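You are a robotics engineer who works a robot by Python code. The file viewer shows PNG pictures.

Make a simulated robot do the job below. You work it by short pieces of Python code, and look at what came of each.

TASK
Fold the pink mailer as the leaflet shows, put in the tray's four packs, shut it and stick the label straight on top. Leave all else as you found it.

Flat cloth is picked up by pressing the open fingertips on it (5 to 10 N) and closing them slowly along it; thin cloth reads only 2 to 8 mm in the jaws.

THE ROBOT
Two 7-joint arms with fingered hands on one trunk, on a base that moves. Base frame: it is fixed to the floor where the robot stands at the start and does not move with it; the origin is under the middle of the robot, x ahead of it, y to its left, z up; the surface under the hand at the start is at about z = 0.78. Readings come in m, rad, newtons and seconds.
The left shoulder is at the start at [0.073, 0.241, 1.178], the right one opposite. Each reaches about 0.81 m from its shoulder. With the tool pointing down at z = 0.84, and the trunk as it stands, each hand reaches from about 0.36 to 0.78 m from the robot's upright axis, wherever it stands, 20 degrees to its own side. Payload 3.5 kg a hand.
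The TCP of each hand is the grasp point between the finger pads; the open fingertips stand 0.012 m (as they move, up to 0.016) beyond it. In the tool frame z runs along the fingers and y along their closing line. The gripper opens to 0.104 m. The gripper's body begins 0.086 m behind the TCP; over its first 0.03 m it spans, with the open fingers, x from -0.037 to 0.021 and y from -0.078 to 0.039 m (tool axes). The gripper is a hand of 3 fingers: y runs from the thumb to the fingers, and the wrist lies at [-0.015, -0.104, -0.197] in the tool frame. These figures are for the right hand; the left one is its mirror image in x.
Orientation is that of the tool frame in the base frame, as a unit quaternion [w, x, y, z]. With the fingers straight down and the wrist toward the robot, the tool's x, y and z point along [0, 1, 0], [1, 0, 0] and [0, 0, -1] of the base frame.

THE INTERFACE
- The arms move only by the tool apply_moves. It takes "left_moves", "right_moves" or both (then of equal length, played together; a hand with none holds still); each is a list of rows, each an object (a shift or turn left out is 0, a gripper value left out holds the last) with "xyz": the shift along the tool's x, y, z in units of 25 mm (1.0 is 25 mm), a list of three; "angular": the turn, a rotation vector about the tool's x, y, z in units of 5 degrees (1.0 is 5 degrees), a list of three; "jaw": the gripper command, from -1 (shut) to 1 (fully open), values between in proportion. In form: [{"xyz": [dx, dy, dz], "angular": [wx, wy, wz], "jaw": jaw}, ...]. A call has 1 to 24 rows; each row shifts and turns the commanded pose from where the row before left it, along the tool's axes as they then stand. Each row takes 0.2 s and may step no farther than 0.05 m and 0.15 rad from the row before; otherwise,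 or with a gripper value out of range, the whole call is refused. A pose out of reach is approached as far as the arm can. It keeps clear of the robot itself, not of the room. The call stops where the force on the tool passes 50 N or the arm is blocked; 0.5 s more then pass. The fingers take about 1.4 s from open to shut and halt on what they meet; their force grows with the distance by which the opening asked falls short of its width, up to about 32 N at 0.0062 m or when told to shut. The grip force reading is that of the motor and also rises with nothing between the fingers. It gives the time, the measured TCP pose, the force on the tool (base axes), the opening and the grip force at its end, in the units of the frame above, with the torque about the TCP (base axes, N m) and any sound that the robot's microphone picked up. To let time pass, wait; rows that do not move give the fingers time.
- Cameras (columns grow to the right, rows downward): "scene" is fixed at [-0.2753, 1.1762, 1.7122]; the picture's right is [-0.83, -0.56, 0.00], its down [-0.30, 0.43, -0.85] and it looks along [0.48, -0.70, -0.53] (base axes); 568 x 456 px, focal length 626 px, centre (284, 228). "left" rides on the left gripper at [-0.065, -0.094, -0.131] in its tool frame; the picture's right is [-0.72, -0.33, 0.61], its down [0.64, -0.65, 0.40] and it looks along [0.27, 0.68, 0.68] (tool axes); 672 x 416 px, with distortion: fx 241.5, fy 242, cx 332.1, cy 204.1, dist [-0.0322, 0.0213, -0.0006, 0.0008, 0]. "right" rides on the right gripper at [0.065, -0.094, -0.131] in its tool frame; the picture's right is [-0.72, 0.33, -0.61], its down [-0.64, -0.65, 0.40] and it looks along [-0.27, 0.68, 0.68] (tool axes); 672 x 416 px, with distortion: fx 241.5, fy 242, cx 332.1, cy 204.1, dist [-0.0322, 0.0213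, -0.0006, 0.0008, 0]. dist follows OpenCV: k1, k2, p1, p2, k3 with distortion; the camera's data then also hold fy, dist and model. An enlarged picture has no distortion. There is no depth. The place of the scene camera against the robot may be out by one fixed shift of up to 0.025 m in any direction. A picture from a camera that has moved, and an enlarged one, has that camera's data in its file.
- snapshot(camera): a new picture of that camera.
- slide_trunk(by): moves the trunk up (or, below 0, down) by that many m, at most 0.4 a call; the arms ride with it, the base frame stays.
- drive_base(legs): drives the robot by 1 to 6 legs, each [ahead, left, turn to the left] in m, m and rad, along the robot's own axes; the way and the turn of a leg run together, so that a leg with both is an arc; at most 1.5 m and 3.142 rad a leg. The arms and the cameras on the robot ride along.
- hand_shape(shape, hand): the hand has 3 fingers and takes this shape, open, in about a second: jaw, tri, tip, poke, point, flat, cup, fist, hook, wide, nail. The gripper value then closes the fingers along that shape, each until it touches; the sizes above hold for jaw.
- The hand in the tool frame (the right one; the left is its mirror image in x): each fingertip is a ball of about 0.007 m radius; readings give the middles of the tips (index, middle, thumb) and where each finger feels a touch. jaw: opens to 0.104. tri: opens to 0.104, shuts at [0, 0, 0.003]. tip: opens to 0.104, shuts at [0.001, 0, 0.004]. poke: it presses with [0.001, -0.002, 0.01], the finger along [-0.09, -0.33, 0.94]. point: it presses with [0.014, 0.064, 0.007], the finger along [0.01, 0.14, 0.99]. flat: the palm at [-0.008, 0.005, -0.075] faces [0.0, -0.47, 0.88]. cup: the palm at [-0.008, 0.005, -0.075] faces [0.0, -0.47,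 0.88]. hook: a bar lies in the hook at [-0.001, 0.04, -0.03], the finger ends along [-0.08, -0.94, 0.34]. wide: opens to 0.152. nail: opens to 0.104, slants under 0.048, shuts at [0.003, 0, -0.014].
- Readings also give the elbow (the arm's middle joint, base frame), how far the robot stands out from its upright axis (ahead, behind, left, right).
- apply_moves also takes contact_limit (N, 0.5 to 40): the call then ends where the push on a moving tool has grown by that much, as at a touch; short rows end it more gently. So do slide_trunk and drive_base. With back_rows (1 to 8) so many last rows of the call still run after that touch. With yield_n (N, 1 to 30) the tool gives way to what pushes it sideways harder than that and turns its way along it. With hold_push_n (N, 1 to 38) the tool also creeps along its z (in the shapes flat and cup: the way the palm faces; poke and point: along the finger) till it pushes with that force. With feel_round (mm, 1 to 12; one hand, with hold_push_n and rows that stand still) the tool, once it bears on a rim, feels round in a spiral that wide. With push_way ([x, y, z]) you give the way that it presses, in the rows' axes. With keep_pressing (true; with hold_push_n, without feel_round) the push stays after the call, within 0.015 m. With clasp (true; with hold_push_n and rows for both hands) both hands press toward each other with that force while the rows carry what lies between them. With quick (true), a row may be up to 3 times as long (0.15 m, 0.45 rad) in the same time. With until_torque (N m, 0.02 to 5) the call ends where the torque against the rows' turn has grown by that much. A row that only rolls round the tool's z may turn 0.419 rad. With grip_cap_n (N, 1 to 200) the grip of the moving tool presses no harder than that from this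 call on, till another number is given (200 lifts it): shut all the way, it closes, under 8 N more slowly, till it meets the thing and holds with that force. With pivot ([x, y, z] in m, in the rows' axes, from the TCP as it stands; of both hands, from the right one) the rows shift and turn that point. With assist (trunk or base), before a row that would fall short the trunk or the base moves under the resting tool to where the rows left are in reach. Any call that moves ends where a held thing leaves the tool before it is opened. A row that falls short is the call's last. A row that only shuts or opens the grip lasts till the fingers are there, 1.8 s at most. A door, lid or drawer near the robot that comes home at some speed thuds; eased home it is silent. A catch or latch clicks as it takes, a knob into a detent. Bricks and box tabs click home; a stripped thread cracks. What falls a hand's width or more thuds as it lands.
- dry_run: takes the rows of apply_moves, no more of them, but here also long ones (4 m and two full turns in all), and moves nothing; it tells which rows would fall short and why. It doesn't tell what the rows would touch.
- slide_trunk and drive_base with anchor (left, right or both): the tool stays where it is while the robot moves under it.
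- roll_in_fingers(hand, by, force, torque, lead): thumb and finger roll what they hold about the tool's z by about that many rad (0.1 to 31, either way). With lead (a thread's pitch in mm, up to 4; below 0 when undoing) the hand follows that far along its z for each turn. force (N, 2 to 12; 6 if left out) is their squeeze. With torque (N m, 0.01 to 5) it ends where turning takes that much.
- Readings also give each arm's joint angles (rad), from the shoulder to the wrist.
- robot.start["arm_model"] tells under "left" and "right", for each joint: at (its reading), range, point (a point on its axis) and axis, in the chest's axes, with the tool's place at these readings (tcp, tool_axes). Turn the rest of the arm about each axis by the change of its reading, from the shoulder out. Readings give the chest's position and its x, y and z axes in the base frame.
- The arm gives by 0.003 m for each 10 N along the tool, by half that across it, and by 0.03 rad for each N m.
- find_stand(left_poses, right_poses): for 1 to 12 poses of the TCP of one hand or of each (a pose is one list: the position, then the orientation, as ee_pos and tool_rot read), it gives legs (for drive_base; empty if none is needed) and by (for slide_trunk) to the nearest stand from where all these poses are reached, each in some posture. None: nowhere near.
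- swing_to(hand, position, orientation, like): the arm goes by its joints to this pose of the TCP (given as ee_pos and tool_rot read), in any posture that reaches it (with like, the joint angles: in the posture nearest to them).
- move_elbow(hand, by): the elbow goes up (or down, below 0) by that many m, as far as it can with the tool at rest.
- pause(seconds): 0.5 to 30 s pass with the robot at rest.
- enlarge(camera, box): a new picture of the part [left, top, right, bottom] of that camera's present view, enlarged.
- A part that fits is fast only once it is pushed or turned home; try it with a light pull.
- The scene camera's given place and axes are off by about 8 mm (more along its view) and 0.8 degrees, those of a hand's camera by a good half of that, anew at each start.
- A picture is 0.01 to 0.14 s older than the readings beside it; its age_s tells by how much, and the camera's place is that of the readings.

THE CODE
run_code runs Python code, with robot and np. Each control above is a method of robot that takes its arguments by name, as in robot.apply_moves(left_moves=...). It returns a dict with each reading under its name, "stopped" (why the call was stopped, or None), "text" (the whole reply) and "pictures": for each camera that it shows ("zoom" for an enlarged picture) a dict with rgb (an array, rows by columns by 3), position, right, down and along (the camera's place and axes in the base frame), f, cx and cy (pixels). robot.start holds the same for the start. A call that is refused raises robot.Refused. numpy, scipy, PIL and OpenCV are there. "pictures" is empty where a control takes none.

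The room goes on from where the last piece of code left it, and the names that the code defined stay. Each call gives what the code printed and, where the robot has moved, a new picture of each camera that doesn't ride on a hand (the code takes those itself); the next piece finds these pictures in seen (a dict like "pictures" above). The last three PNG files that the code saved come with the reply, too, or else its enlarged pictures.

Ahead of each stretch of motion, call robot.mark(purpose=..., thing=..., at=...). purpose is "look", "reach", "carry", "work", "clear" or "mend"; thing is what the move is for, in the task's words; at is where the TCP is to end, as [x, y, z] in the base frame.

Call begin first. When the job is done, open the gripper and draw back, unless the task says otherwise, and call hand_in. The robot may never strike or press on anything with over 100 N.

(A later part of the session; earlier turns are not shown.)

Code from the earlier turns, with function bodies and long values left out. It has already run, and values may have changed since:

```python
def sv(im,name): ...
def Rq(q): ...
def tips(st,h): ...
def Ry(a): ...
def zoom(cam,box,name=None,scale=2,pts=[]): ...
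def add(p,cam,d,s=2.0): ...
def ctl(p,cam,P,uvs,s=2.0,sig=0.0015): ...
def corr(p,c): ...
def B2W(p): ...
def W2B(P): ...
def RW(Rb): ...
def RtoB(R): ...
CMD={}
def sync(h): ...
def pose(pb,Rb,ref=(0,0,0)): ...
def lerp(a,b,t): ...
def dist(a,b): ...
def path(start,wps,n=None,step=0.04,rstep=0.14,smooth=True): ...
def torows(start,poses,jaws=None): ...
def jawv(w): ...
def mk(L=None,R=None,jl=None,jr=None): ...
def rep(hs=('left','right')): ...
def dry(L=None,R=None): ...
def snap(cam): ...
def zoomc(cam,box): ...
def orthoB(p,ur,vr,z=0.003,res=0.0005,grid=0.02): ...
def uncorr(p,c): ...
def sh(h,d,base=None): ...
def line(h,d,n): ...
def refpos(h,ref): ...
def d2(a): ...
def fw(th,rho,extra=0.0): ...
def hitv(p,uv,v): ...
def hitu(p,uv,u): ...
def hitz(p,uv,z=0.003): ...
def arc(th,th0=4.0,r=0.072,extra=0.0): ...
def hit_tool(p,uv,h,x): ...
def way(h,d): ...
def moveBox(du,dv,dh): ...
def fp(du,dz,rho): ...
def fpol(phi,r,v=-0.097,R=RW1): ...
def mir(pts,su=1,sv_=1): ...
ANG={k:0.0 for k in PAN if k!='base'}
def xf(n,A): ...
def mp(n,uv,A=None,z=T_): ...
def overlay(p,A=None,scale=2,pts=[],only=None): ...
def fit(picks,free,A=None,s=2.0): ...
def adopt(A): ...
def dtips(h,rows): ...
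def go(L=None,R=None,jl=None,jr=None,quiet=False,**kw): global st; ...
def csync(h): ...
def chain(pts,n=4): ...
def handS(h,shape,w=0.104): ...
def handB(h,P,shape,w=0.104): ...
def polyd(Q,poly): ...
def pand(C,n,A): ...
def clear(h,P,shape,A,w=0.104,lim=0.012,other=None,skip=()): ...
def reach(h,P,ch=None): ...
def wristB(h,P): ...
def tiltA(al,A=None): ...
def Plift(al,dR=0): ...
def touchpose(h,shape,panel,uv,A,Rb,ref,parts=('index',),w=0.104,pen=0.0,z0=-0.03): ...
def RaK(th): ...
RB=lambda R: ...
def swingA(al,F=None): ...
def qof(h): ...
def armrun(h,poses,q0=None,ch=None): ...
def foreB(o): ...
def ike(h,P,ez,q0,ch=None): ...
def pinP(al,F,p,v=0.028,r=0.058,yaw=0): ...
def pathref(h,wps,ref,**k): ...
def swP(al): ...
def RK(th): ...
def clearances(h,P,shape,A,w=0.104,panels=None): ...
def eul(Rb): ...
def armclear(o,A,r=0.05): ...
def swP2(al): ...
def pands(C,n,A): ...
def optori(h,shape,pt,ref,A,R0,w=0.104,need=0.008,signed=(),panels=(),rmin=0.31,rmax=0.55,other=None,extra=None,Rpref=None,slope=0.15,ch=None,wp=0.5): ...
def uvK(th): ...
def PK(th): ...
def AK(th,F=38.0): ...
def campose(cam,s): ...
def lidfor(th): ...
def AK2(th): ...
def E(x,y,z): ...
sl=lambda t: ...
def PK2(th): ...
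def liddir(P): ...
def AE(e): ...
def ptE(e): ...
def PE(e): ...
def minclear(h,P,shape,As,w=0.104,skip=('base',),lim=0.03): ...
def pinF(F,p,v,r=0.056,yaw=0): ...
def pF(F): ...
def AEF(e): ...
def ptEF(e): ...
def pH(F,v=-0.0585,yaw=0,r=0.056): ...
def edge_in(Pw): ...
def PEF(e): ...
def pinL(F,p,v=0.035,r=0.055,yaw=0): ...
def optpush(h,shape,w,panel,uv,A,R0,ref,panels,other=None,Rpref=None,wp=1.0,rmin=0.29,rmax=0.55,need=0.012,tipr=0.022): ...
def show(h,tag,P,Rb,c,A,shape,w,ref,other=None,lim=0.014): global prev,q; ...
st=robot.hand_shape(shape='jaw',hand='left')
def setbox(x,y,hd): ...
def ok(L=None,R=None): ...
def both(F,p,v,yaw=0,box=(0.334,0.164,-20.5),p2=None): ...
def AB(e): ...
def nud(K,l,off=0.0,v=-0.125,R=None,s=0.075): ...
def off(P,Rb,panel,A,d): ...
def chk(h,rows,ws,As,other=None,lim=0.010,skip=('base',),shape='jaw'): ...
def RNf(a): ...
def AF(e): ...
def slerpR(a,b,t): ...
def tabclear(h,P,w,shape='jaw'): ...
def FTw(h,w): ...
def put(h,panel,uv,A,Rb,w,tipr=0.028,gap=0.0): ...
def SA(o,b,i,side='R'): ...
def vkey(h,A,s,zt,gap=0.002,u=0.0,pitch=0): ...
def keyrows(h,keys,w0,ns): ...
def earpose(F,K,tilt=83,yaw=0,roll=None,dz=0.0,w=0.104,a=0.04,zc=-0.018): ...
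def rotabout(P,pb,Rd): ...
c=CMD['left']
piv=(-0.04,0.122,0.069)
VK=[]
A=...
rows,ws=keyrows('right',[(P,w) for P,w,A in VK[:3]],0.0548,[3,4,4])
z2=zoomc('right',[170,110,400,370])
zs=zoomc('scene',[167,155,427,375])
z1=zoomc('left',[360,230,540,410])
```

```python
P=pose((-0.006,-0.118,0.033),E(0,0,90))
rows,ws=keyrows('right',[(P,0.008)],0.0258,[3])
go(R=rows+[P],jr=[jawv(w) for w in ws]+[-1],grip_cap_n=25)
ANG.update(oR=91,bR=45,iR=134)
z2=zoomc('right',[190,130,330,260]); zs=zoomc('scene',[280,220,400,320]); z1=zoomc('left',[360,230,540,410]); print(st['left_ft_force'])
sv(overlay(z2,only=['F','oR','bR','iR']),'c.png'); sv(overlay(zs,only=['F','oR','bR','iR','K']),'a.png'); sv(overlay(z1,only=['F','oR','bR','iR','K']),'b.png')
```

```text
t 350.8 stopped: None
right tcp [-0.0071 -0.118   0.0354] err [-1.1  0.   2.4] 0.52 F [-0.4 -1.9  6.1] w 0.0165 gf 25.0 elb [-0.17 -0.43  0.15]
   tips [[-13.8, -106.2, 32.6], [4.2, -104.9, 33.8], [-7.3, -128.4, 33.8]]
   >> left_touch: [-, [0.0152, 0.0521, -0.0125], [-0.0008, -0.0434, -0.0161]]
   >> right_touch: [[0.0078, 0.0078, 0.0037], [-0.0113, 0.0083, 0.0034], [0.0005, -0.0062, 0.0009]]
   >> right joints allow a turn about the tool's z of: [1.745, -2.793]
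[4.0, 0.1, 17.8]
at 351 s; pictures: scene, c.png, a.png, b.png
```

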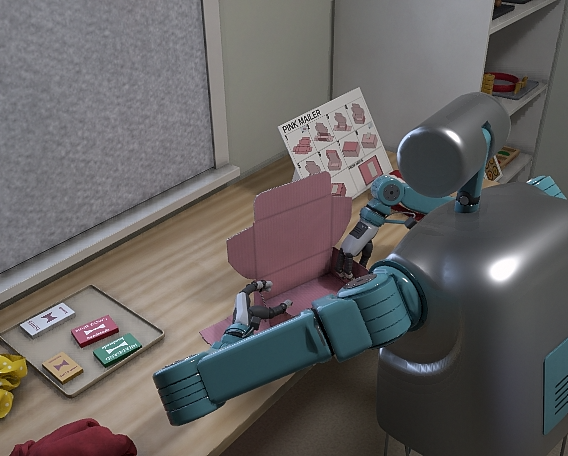

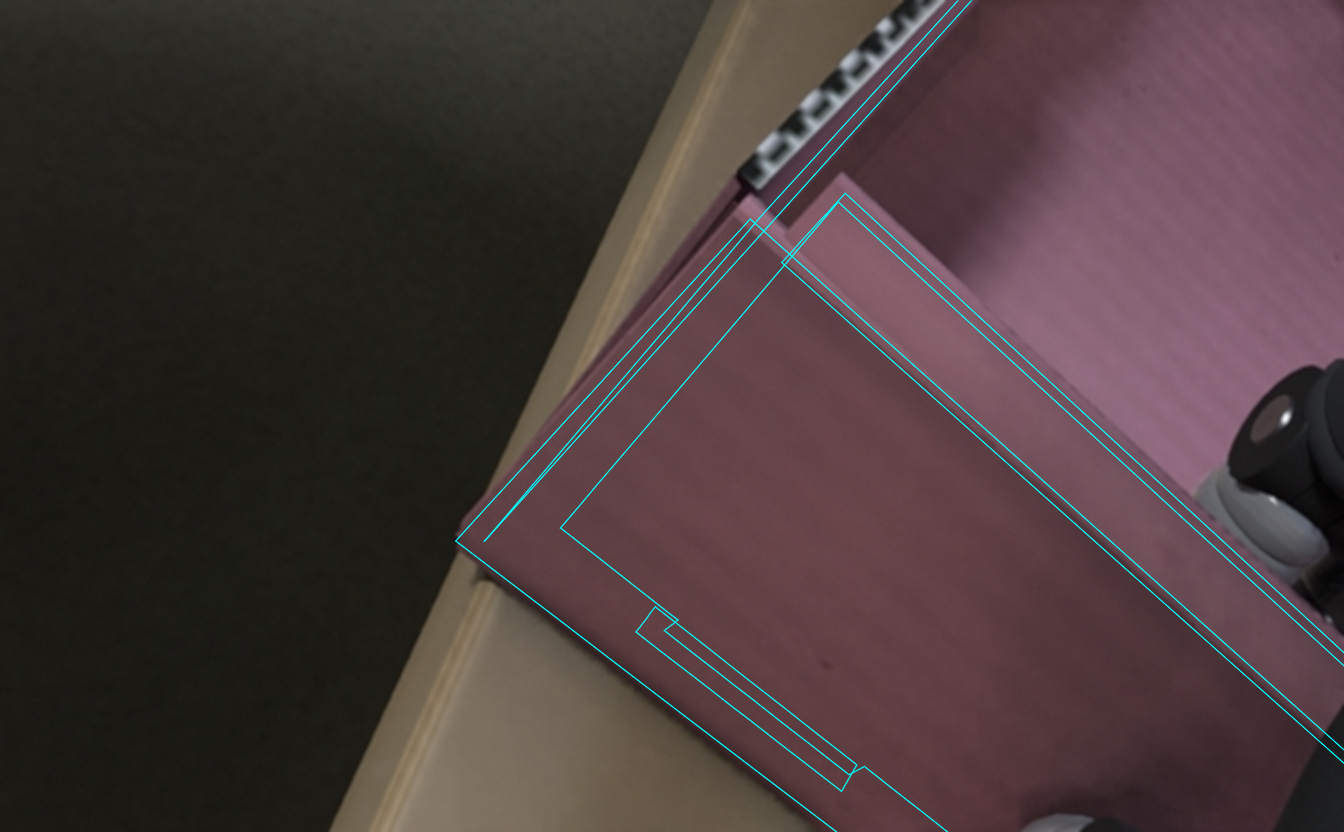

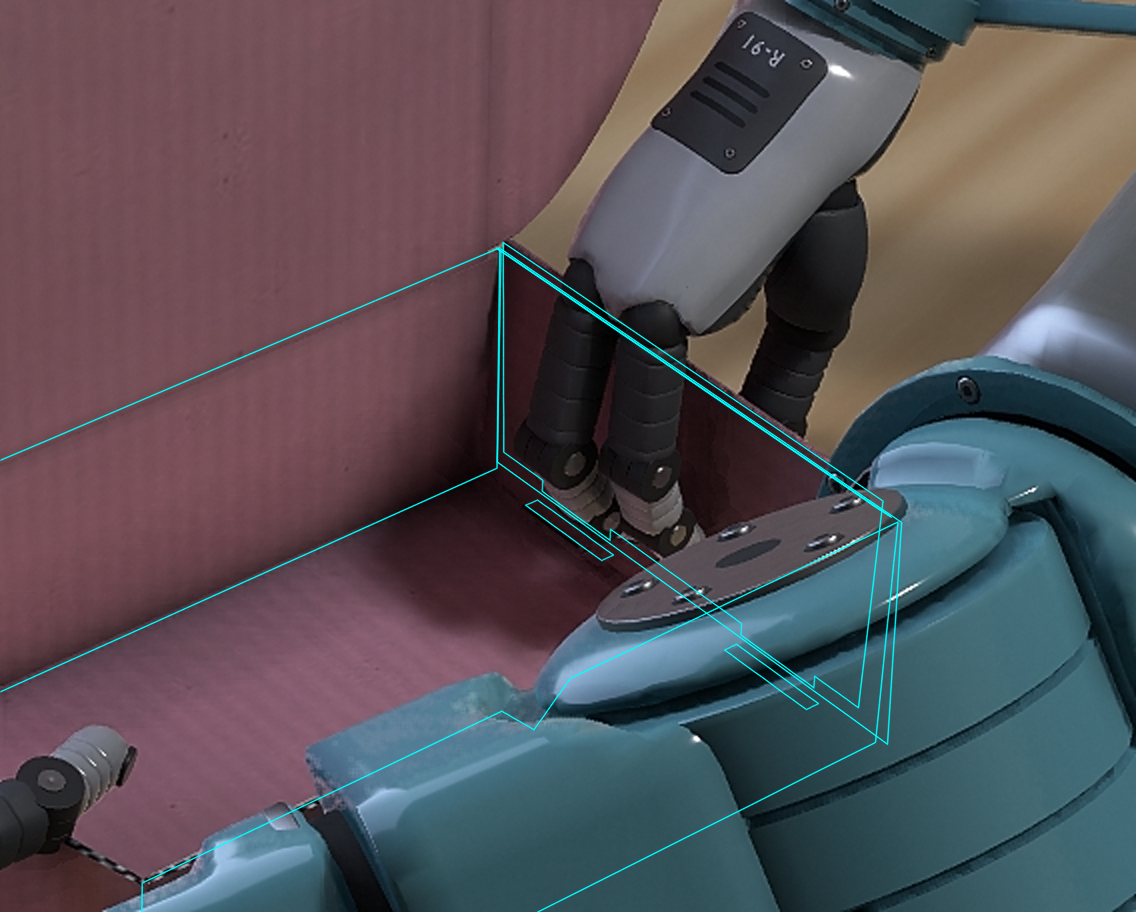

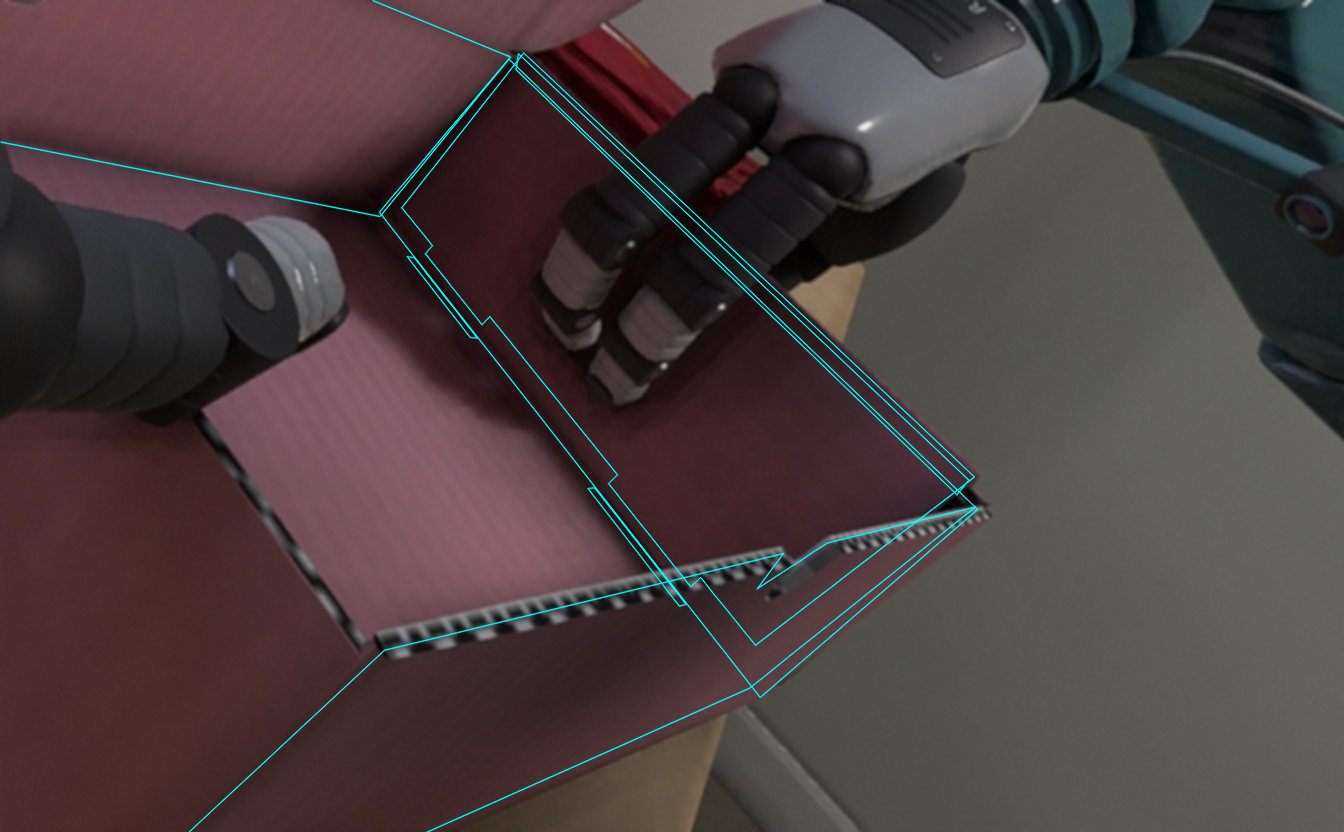

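```python
ANG.update(oR=91,bR=46,iR=128)
OR=handB('right',(np.array(st['right_ee_pos']),Rq(st['right_tool_rot'])),'jaw',0.012)
NEST=np.array([0.002,-0.001,0.0085])
c0=CMD['left']
for al,pt,u in[(10,20,-0.052),(15,20,-0.055),(15,28,-0.052),(22,22,-0.052),(15,20,-0.06)]:
    Rb=Ry(-pt)@E(-al,0,-90); P=pose((u,-0.119,0.0755),Rb,NEST)
    os_=armrun('left',path(c0,[sh('left',(0,0,0.04)),P],n=8)); o=os_[-1]
    print(al,pt,u,wristB('left',P),reach('left',P),'m %.2f j%d'%(o['m'],o['j']),clear('left',P,'jaw',dict(ANG,bR=89,iR=90),w=0,lim=0.012,other=OR),np.round(W2B(o['pts'][3]),2))
```

```text
10 20 -0.052 [-0.103  0.018  0.253] 0.357 m 0.43 j2 [(-3, 'index', 'bR'), (-2, 'index', 'oR'), (-2, 'thumb', 'bR'), (-2, 'thumb', 'iR'), (2, 'index', 'eFR'), (2, 'middle', 'bR'), (3, 'index', 'iR'), (3, 'middle', 'oR'), (3, 'thumb', 'eFR'), (4, 'thumb', 'oR'), (7, 'middle', 'iR'), (8, 'middle', 'eFR'), (15, 'middle', 'other thumb')] [-0.1   0.25  0.41]
15 20 -0.055 [-0.102  0.034  0.241] 0.354 m 0.47 j3 [(-3, 'index', 'bR'), (-3, 'thumb', 'bR'), (-3, 'thumb', 'iR'), (-2, 'index', 'oR'), (2, 'index', 'eFR'), (3, 'index', 'iR'), (3, 'middle', 'bR'), (3, 'thumb', 'eFR'), (4, 'middle', 'oR'), (4, 'thumb', 'oR'), (7, 'middle', 'iR'), (8, 'middle', 'eFR'), (10, 'index', 'F'), (19, 'middle', 'other thumb')] [-0.1   0.28  0.38]
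15 28 -0.052 [-0.121  0.034  0.233] 0.34 m 0.42 j3 [(-4, 'index', 'bR'), (-3, 'index', 'oR'), (-3, 'thumb', 'bR'), (-3, 'thumb', 'iR'), (1, 'index', 'eFR'), (3, 'index', 'iR'), (3, 'middle', 'bR'), (3, 'thumb', 'eFR'), (4, 'thumb', 'oR'), (5, 'middle', 'oR'), (8, 'middle', 'iR'), (9, 'middle', 'eFR'), (11, 'index', 'F'), (22, 'middle', 'other thumb')] [-0.11  0.29  0.33]
22 22 -0.052 [-0.097  0.053  0.221] 0.354 m 0.48 j3 [(-3, 'index', 'bR'), (-3, 'thumb', 'bR'), (-3, 'thumb', 'iR'), (-2, 'index', 'oR'), (2, 'index', 'eFR'), (3, 'index', 'iR'), (3, 'middle', 'bR'), (3, 'thumb', 'eFR'), (4, 'thumb', 'oR'), (5, 'middle', 'oR'), (7, 'middle', 'iR'), (9, 'middle', 'eFR'), (12, 'index', 'F'), (19, 'middle', 'other thumb')] [-0.11  0.31  0.33]
15 20 -0.06 [-0.107  0.034  0.241] 0.349 m 0.46 j3 [(-3, 'index', 'bR'), (-3, 'thumb', 'bR'), (-3, 'thumb', 'iR'), (-2, 'index', 'oR'), (2, 'index', 'eFR'), (3, 'index', 'iR'), (3, 'middle', 'bR'), (3, 'thumb', 'eFR'), (4, 'middle', 'oR'), (4, 'thumb', 'oR'), (5, 'index', 'F'), (7, 'middle', 'iR'), (8, 'middle', 'eFR'), (9, 'thumb', 'F'), (24, 'middle', 'other thumb')] [-0.1   0.28  0.37]
at 351 s; pictures: none, as the robot has not moved
```

```python
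Rb=Ry(-16)@E(-7,0,-90); Ph=pose((-0.057,-0.119,0.090),Rb,NEST); R0=RB(c0[1])
wps=[sh('left',(0,0,0.034)),pose((-0.04,0.04,0.125),slerpR(R0,Rb,0.45)),pose((-0.068,-0.075,0.112),slerpR(R0,Rb,0.88)),Ph]
rows=path(c0,wps[:1],n=2)+path(wps[0],wps[1:],step=0.03)
ws=[0.06,0.06]+list(np.clip(np.linspace(0.052,-0.05,len(rows)-2),0,1))
chk('left',rows,[0.06,0.06]+ws[:-2],[ANG],other=OR,lim=0.015); print(ok(L=rows))
```

```text
0 [-0.005  0.111  0.083] [-81.  -1.  -9.] 0.06 0.393 [(-1, 'thumb', 'eFL'), (3, 'middle', 'eKL')]
1 [-0.005  0.111  0.1  ] [-81.  -1.  -9.] 0.06 0.383 []
2 [-0.01   0.1    0.104] [-76.   1. -15.] 0.06 0.38 []
3 [-0.016  0.09   0.108] [-71.   3. -20.] 0.06 0.376 []
4 [-0.021  0.079  0.111] [-66.   5. -26.] 0.052 0.371 []
5 [-0.026  0.069  0.115] [-61.   6. -32.] 0.045 0.366 []
6 [-0.031  0.058  0.119] [-55.   7. -38.] 0.037 0.36 []
7 [-0.036  0.048  0.122] [-50.   7. -44.] 0.03 0.353 []
8 [-0.041  0.036  0.124] [-44.   6. -50.] 0.023 0.347 []
9 [-0.045  0.018  0.122] [-39.   5. -56.] 0.016 0.342 []
10 [-0.05 -0.    0.12] [-34.   3. -62.] 0.008 0.338 []
11 [-0.054 -0.018  0.118] [-29.   1. -67.] 0.001 0.335 []
12 [-0.058 -0.036  0.116] [-24.  -1. -73.] 0.0 0.333 []
13 [-0.063 -0.054  0.114] [-19.  -4. -78.] 0.0 0.332 [(18, 'middle', 'other palm')]
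14 [-0.067 -0.071  0.112] [-15.  -8. -83.] 0.0 0.334 [(14, 'middle', 'other palm')]
15 [-0.065 -0.095  0.106] [-11. -12. -87.] 0.0 0.346 [(13, 'middle', 'other palm')]
16 [-0.061 -0.119  0.098] [ -7. -16. -92.] 0.0 0.363 [(7, 'thumb', 'bR'), (7, 'thumb', 'iR'), (8, 'index', 'bR'), (9, 'index', 'iR')]
every row is in reach
at 351 s; pictures: scene
```

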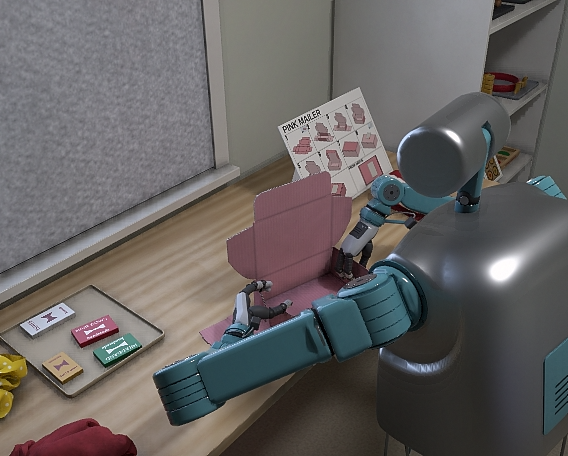

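```python
ws[0]=ws[1]=0.068
robot.mark(purpose='reach',thing='top of the right side wall of the mailer',at=rows[-1][0].tolist())
go(L=rows,jl=[jawv(w) for w in ws],grip_cap_n=32)
pl=snap('left'); z2=zoomc('right',[190,110,350,260]); zs=zoomc('scene',[167,155,427,375]); print(st['right_ft_force'],st['right_gripper_width'],st['right_finger_force'])
sv(overlay(z2,only=['F','oR','bR','iR']),'c.png'); sv(overlay(zs),'a.png'); sv(overlay(pl,only=['F','oR','bR','iR','K']),'b.png')
```

```text
t 351.9 stopped: stopped in row 3 (left hand): the held thing left the tool; the commanded pose is now the measured one
left tcp [-0.0062  0.1105  0.0907] err [ 55.  229.4  -7. ] 115.59 F [ 0.2 -0.6  0.3] w 0.0302 gf 29.9 elb [-0.28  0.47  0.24]
   tips [[4.5, 110.9, 97.1], [14.8, 110.6, 83.2], [-6.0, 115.7, 95.0]]
   >> right_touch: [[0.0051, 0.0077, 0.0029], [-0.0108, 0.0074, 0.0026], [0.0003, -0.0053, 0.0008]]
   >> left joints allow a turn about the tool's z of: [5.585, -3.491]
   >> stopped in row 3 (left hand): the held thing left the tool; the commanded pose is now the measured one
[0.3, 0.8, -0.2] 0.0151 25.3
at 353 s; pictures: scene, c.png, a.png, b.png
```

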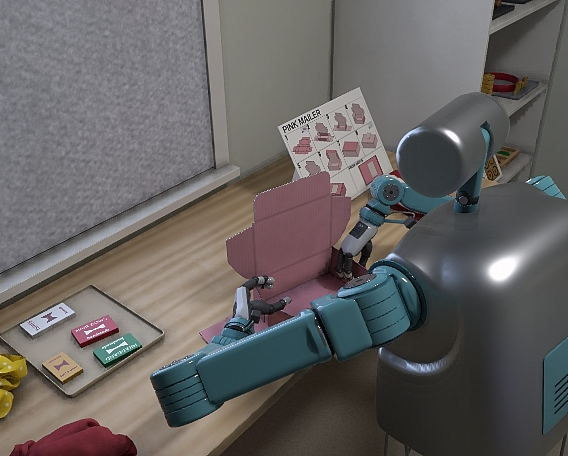

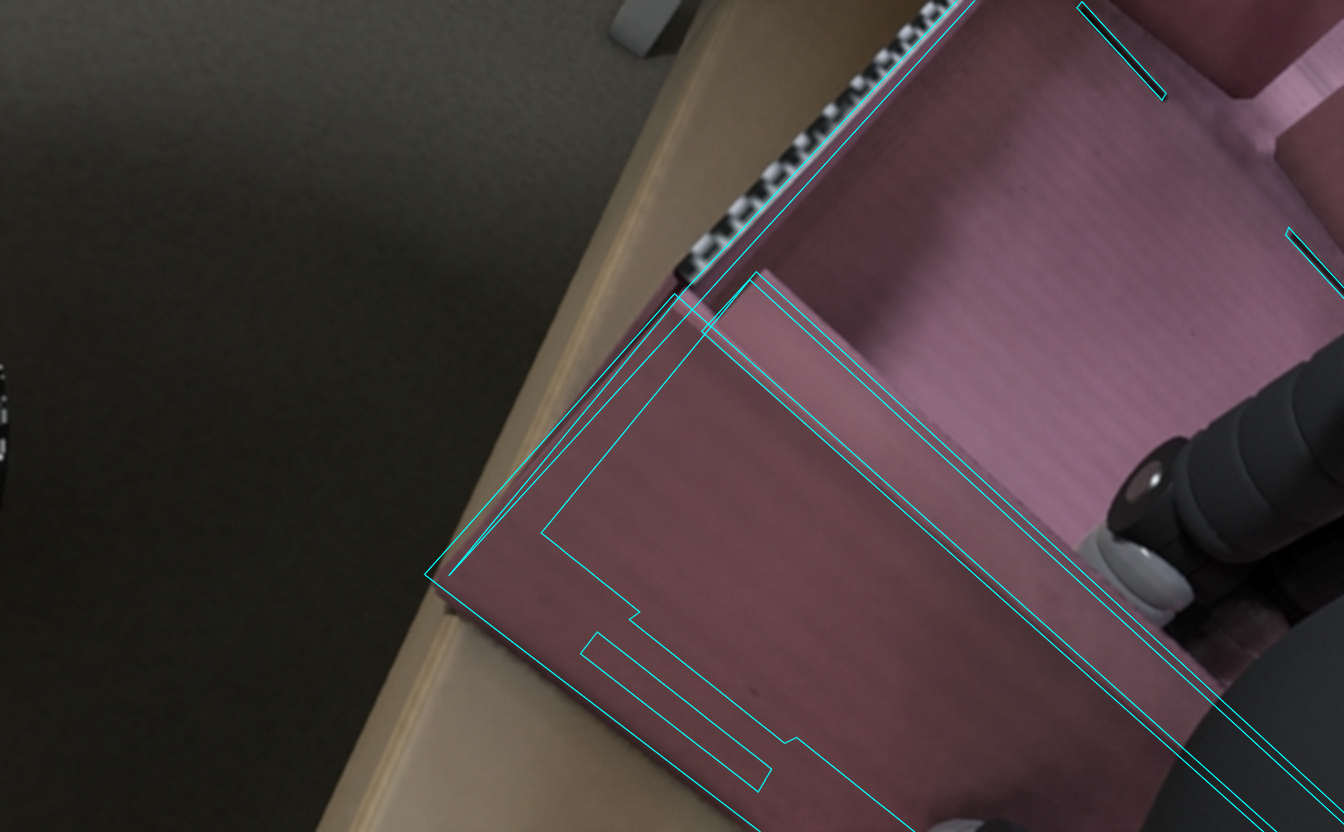

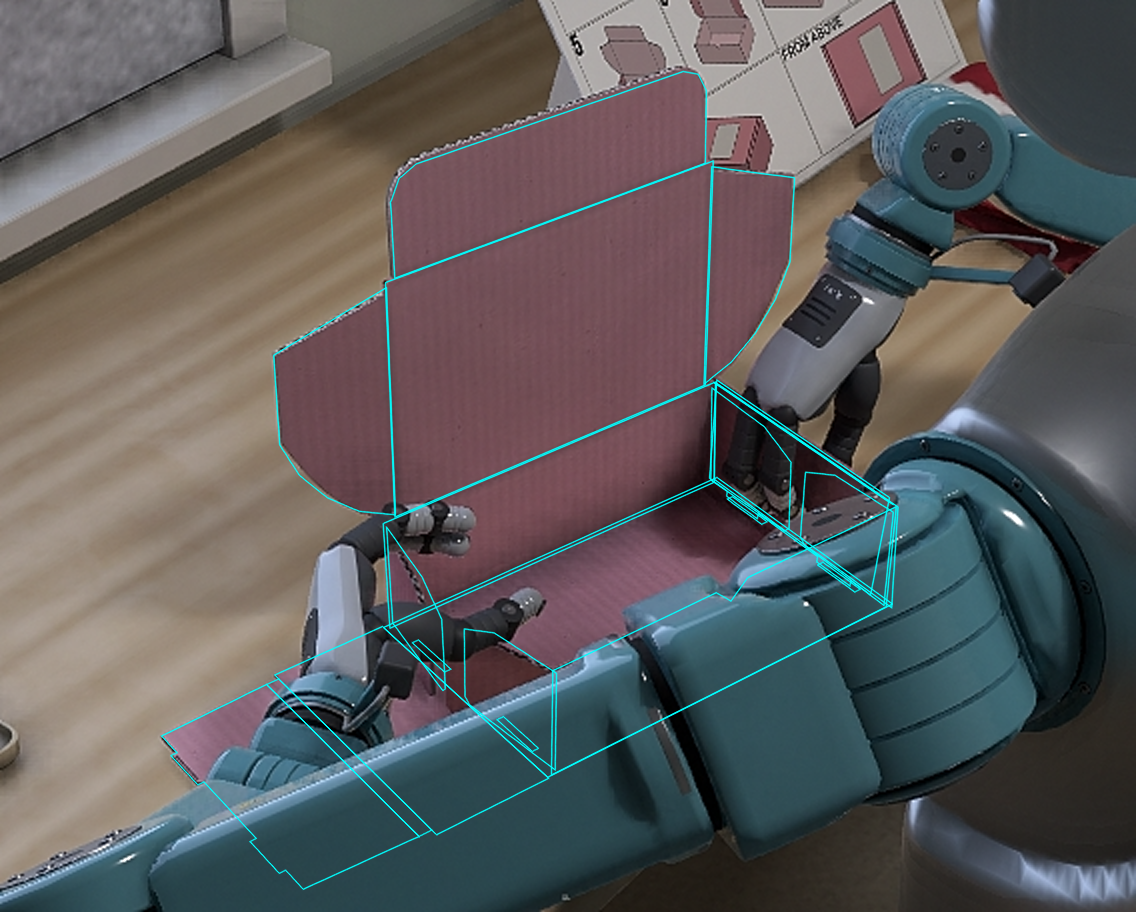

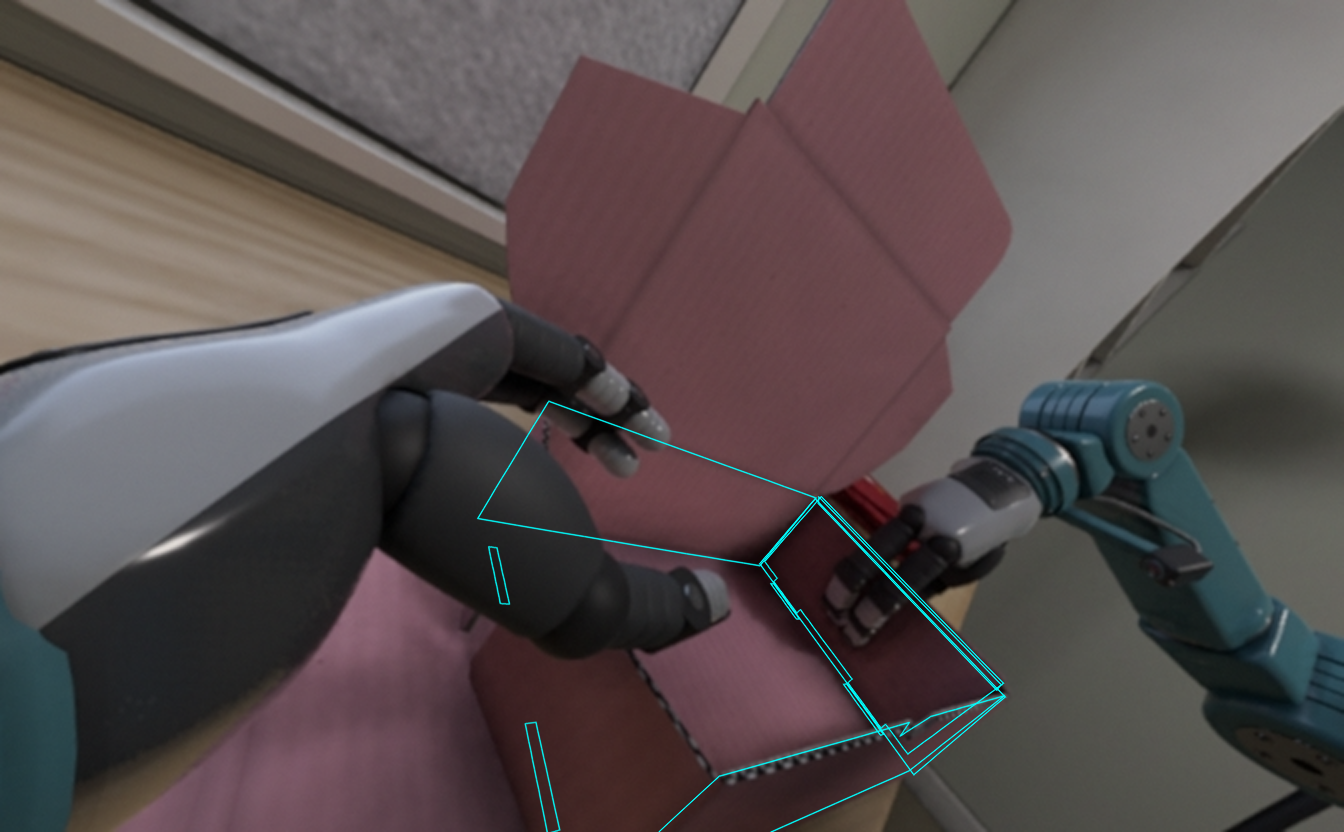

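```python
sync('left')
rows=path(CMD['left'],[pose((-0.014,0.095,0.11),slerpR(R0,Rb,0.1))]+wps[1:],step=0.03)
ws=list(np.clip(np.linspace(0.055,-0.05,len(rows)),0,1))
go(L=rows,jl=[jawv(w) for w in ws],grip_cap_n=32)
pl=snap('left'); z2=zoomc('right',[190,110,350,260]); zs=zoomc('scene',[167,155,427,375]); print(st['right_ft_force'],st['right_gripper_width'],st['right_finger_force'],np.round(W2B(tips(st,'right'))*1000,1))
sv(overlay(z2,only=['F','oR','bR','iR']),'c.png'); sv(overlay(zs),'a.png'); sv(overlay(pl,only=['F','oR','bR','iR','K']),'b.png')
```

```text
t 356.3 stopped: None
left tcp [-0.0611 -0.1197  0.0951] err [ 0.2 -0.7 -2.6] 0.7 F [ 0.2 -0.2 -0.5] w 0.0001 gf 32.1 elb [-0.12  0.21  0.47]
   tips [[-66.2, -122.6, 90.4], [-50.5, -120.4, 96.4], [-60.0, -119.1, 93.8]]
   >> right_touch: [[0.0054, 0.007, 0.0031], [-0.012, 0.0071, 0.002], [-0.0008, -0.0051, -0.0001]]
   >> left joints allow a turn about the tool's z of: [2.618, -2.618]
[0.5, -0.3, 0.9] 0.0147 25.0 [[ -11.2 -107.5   32.8]
 [   6.5 -106.4   34. ]
 [  -5.5 -129.3   35. ]]
at 356 s; pictures: scene, c.png, a.png, b.png
```

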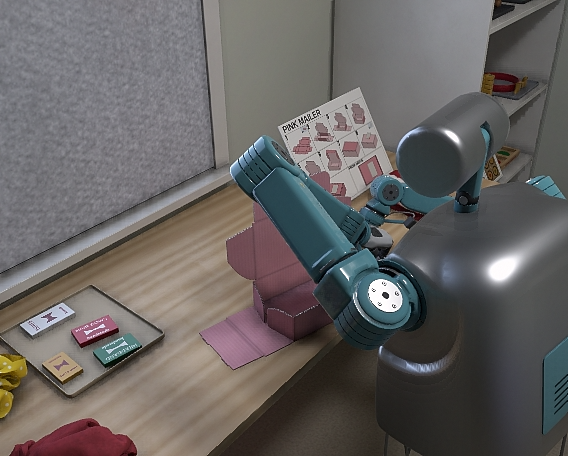

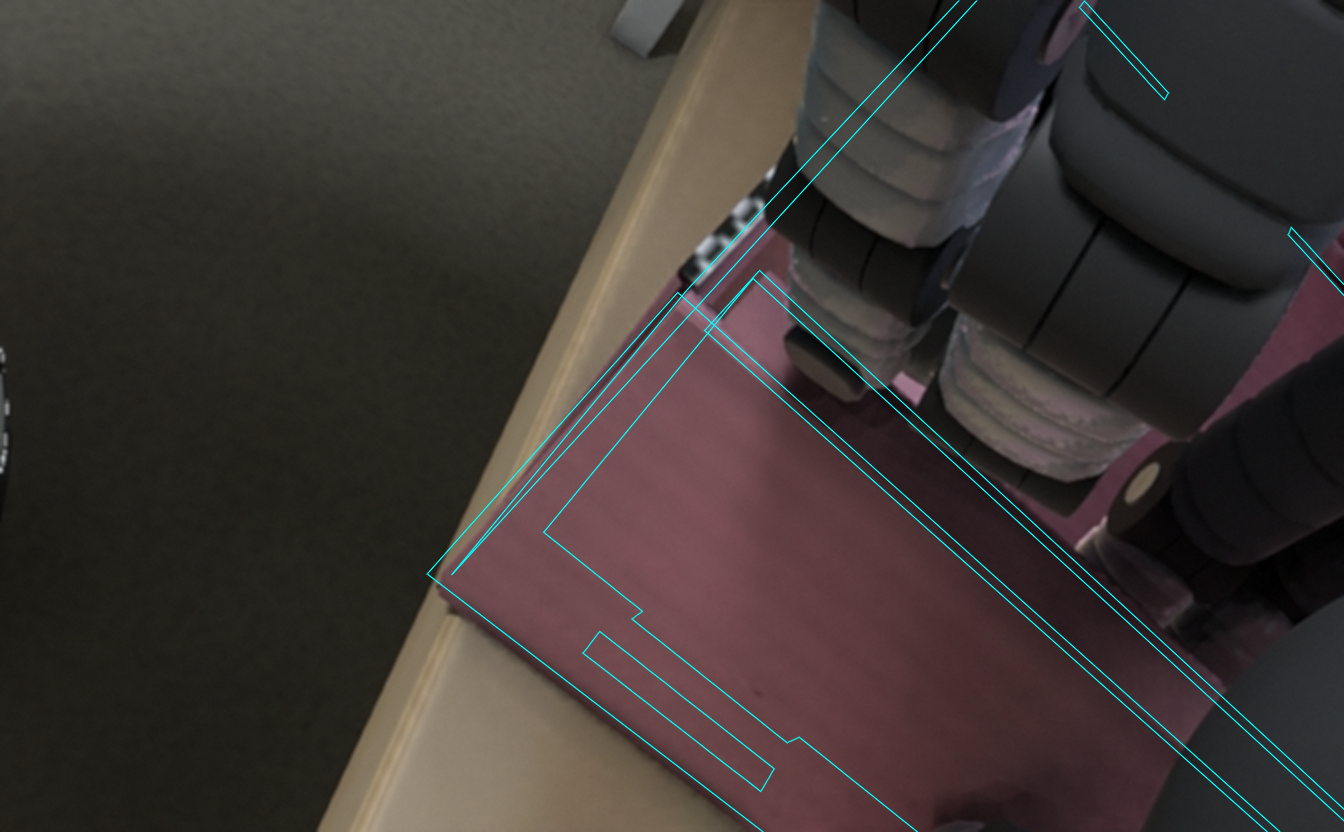

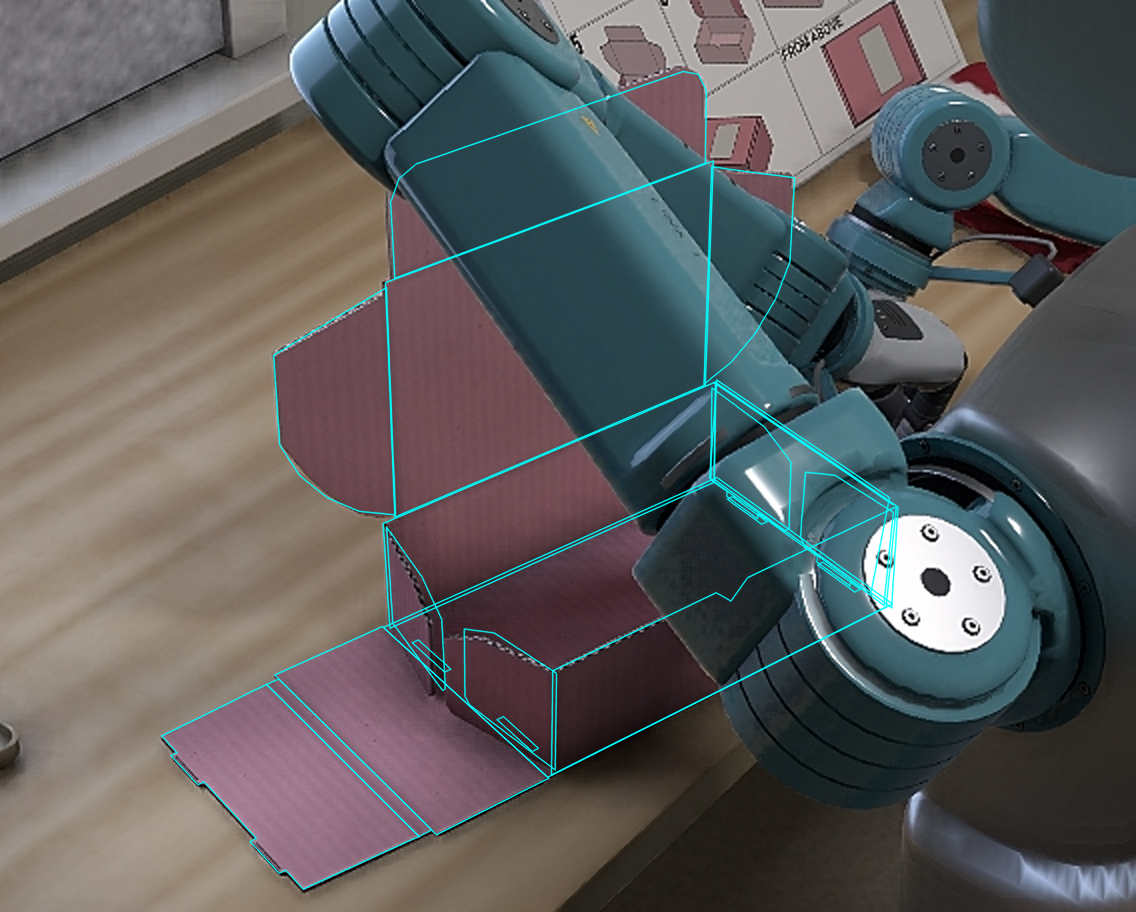

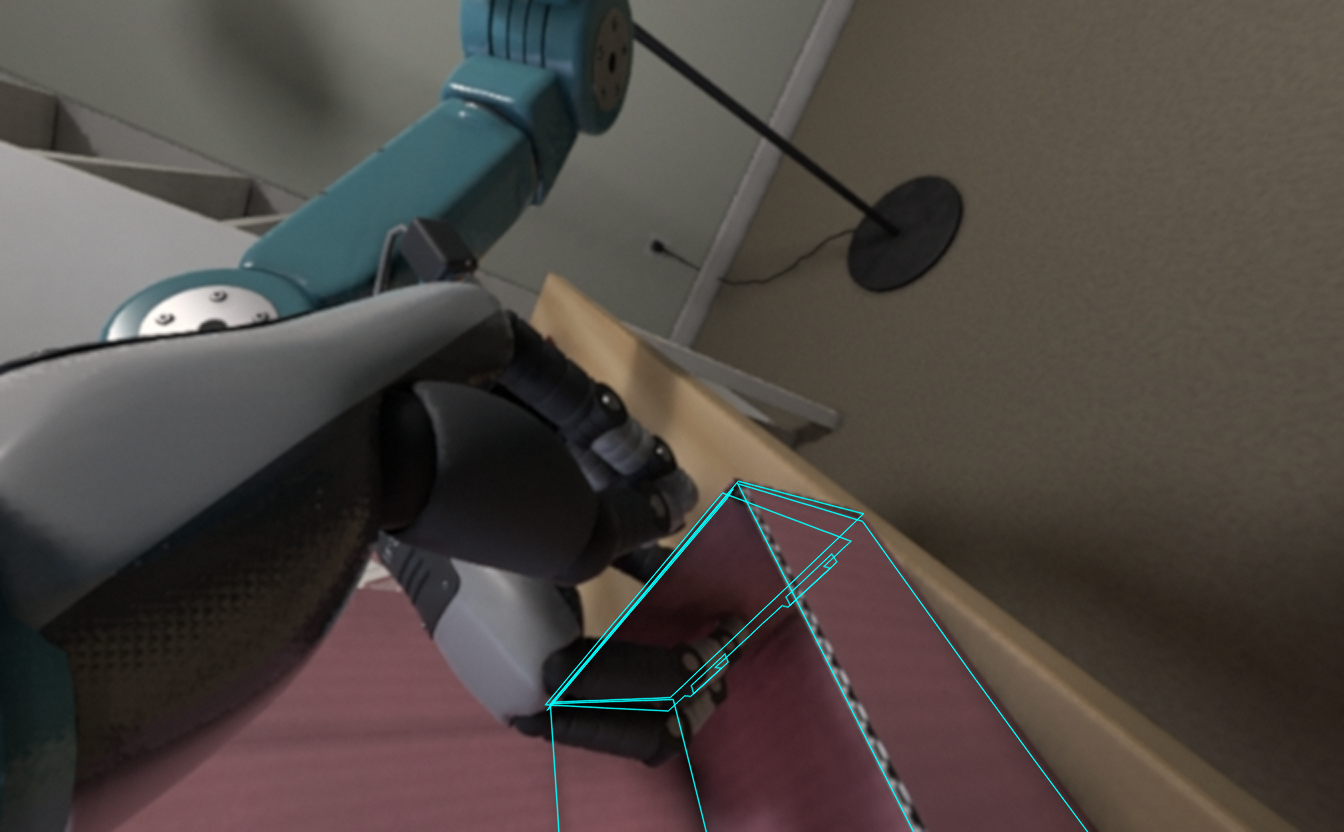

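```python
robot.mark(purpose='work',thing='top of the right side wall of the mailer',at=sh('left',(0.002,0.004,-0.012))[0].tolist())
go(R=[CMD['right']],jr=-1,grip_cap_n=10,quiet=True)
rows=[sh('left',(0.002,0.004,-0.001))]+[sh('left',(0.002,0.004,-0.001-0.002*i)) for i in range(1,11)]
go(L=rows,contact_limit=34)
pl=zoomc('left',[300,200,480,370]); z2=zoomc('right',[190,110,350,260]); print(st['right_ft_force'],st['right_gripper_width'],st['right_finger_force'],np.round(W2B(tips(st,'right'))*1000,1))
sv(overlay(z2,only=['F','oR','bR','iR']),'c.png'); sv(overlay(pl,only=['F','oR','bR','iR','K']),'b.png')
```

```text
t 359.7 stopped: None
left tcp [-0.0598 -0.1183  0.0864] err [-0.5 -3.4  9.7] 0.85 F [ 0.1 -2.7 27.3] w 0.0001 gf 4.8 elb [-0.12  0.22  0.45]
   tips [[-64.5, -119.5, 82.7], [-49.4, -118.1, 86.6], [-57.9, -112.3, 83.2]]
   >> left_touch: [[-0.0067, -0.0002, 0.0065], -, -]
   >> right_touch: [[0.0055, 0.0035, 0.0027], [-0.0111, 0.0037, 0.0008], [-0.0015, -0.0041, 0.0023]]
   >> left joints allow a turn about the tool's z of: [2.793, -2.618]
[1.2, -2.9, 0.5] 0.0123 9.9 [[ -13.  -110.1   33.3]
 [   4.1 -109.1   35.3]
 [  -6.1 -129.3   34.3]]
at 360 s; pictures: scene, c.png, b.png
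```

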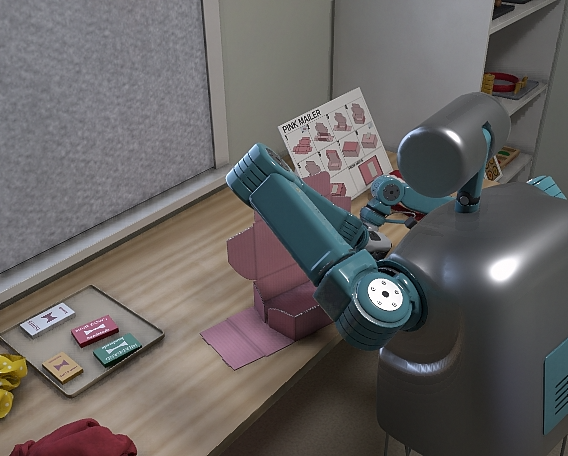

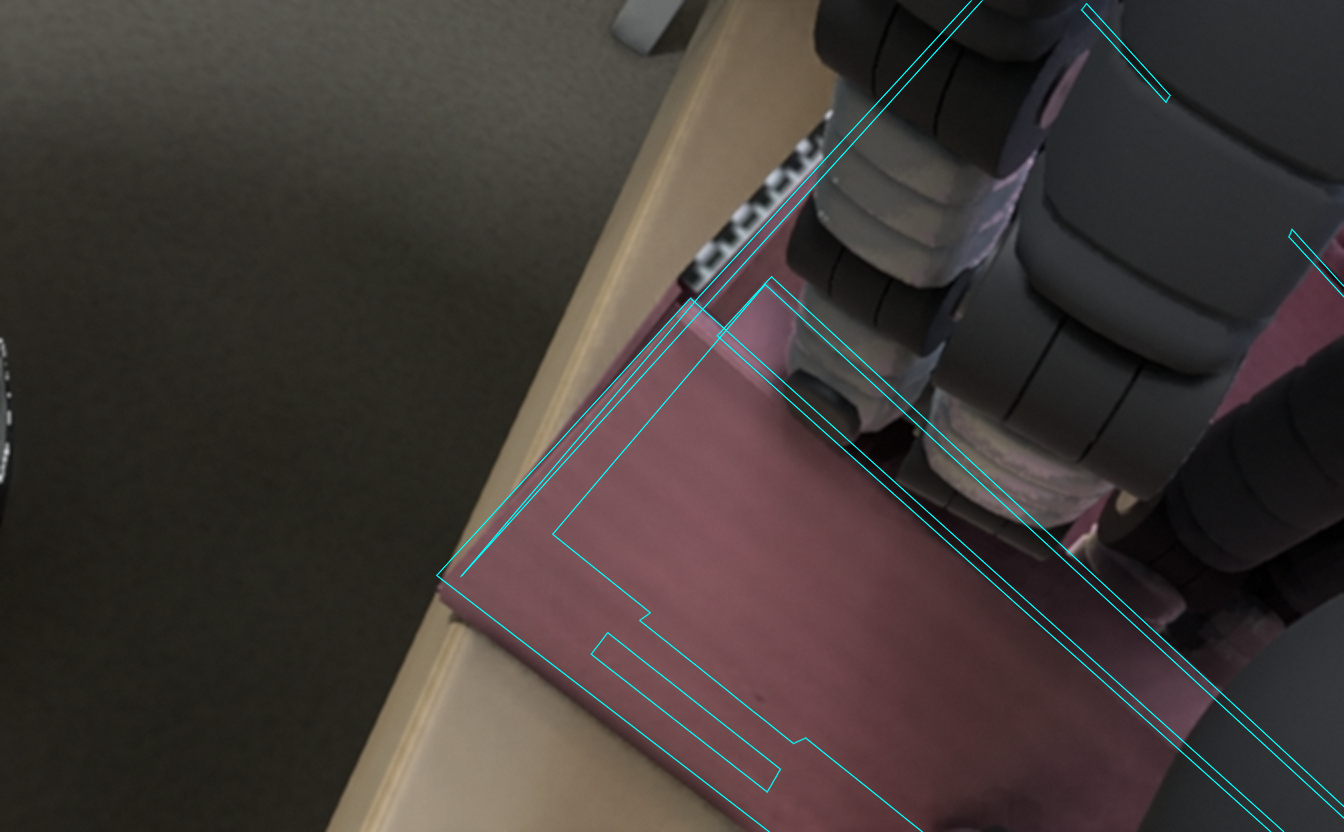

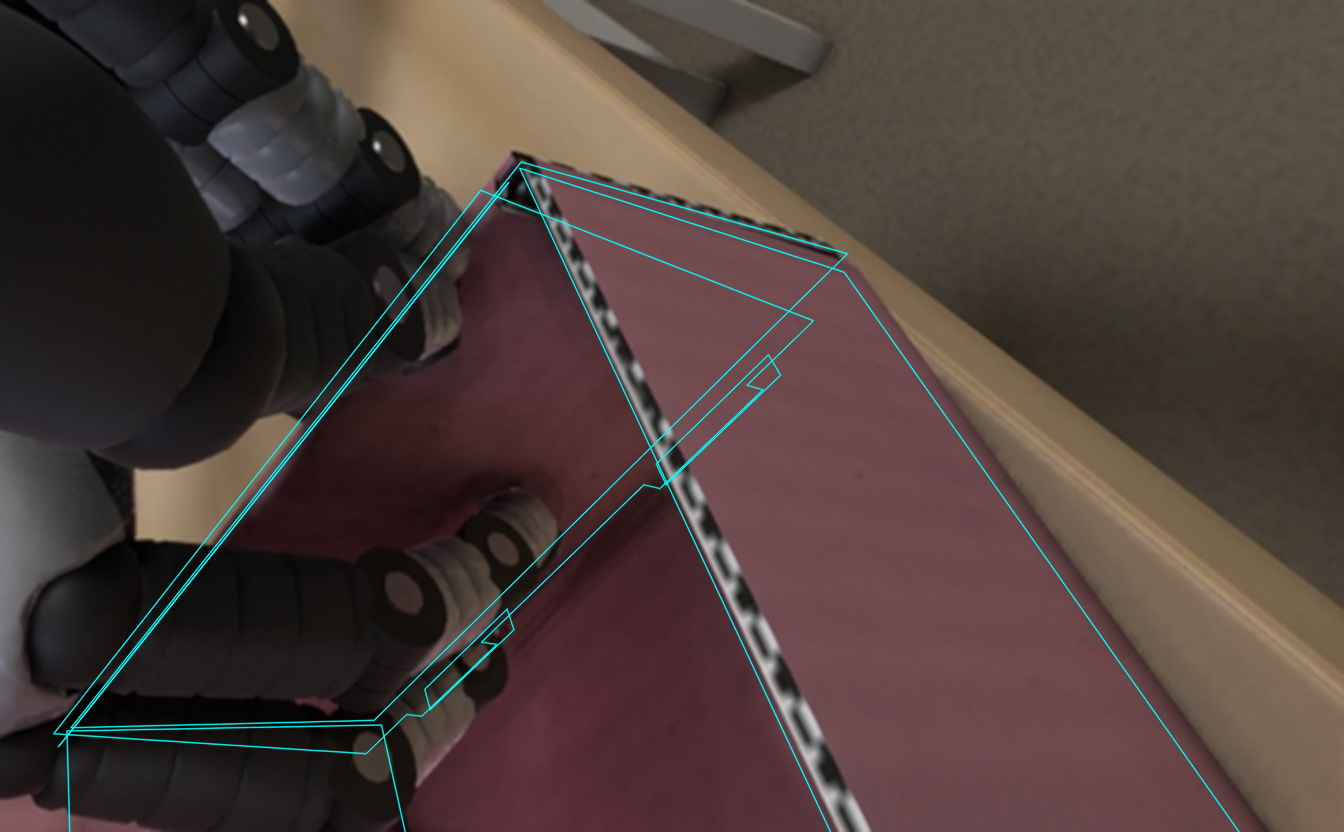

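```python
rowsL=[sh('left',(0,0.0004*i,-0.0012*i)) for i in range(1,6)]; rowsR=[sh('right',(0,-0.0002*i,-0.0009*i)) for i in range(1,6)]
go(L=rowsL,R=rowsR)
pl=zoomc('left',[300,200,480,370]); z2=zoomc('right',[190,110,350,260])
sv(overlay(z2,only=['F','oR','bR','iR']),'c.png'); sv(overlay(pl,only=['F','oR','bR','iR','K']),'b.png')
```

```text
t 361.2 stopped: None
left tcp [-0.0609 -0.117   0.0853] err [-1.6 -4.1 14.6] 1.07 F [-0.2 -3.7 39.2] w 0.0001 gf 11.7 elb [-0.11  0.22  0.45]
   tips [[-65.1, -118.1, 79.3], [-49.8, -116.8, 85.9], [-59.9, -112.2, 83.5]]
right tcp [-0.0082 -0.1185  0.0348] err [-2.2  0.5  6.3] 0.37 F [-0.2 -1.9  6.5] w 0.0106 gf 10.1 elb [-0.17 -0.43  0.16]
   tips [[-14.3, -110.0, 32.0], [2.8, -108.9, 34.0], [-6.6, -129.8, 31.8]]
   >> left_touch: [[-0.008, 0.0024, 0.0084], -, -]
   >> right_touch: [[0.0061, 0.0038, 0.0034], [-0.0106, 0.0036, 0.0014], [-0.0012, -0.005, 0.0035]]
   >> left joints allow a turn about the tool's z of: [2.793, -2.618]
   >> right joints allow a turn about the tool's z of: [1.571, -2.793]
at 361 s; pictures: scene, c.png, b.png
```

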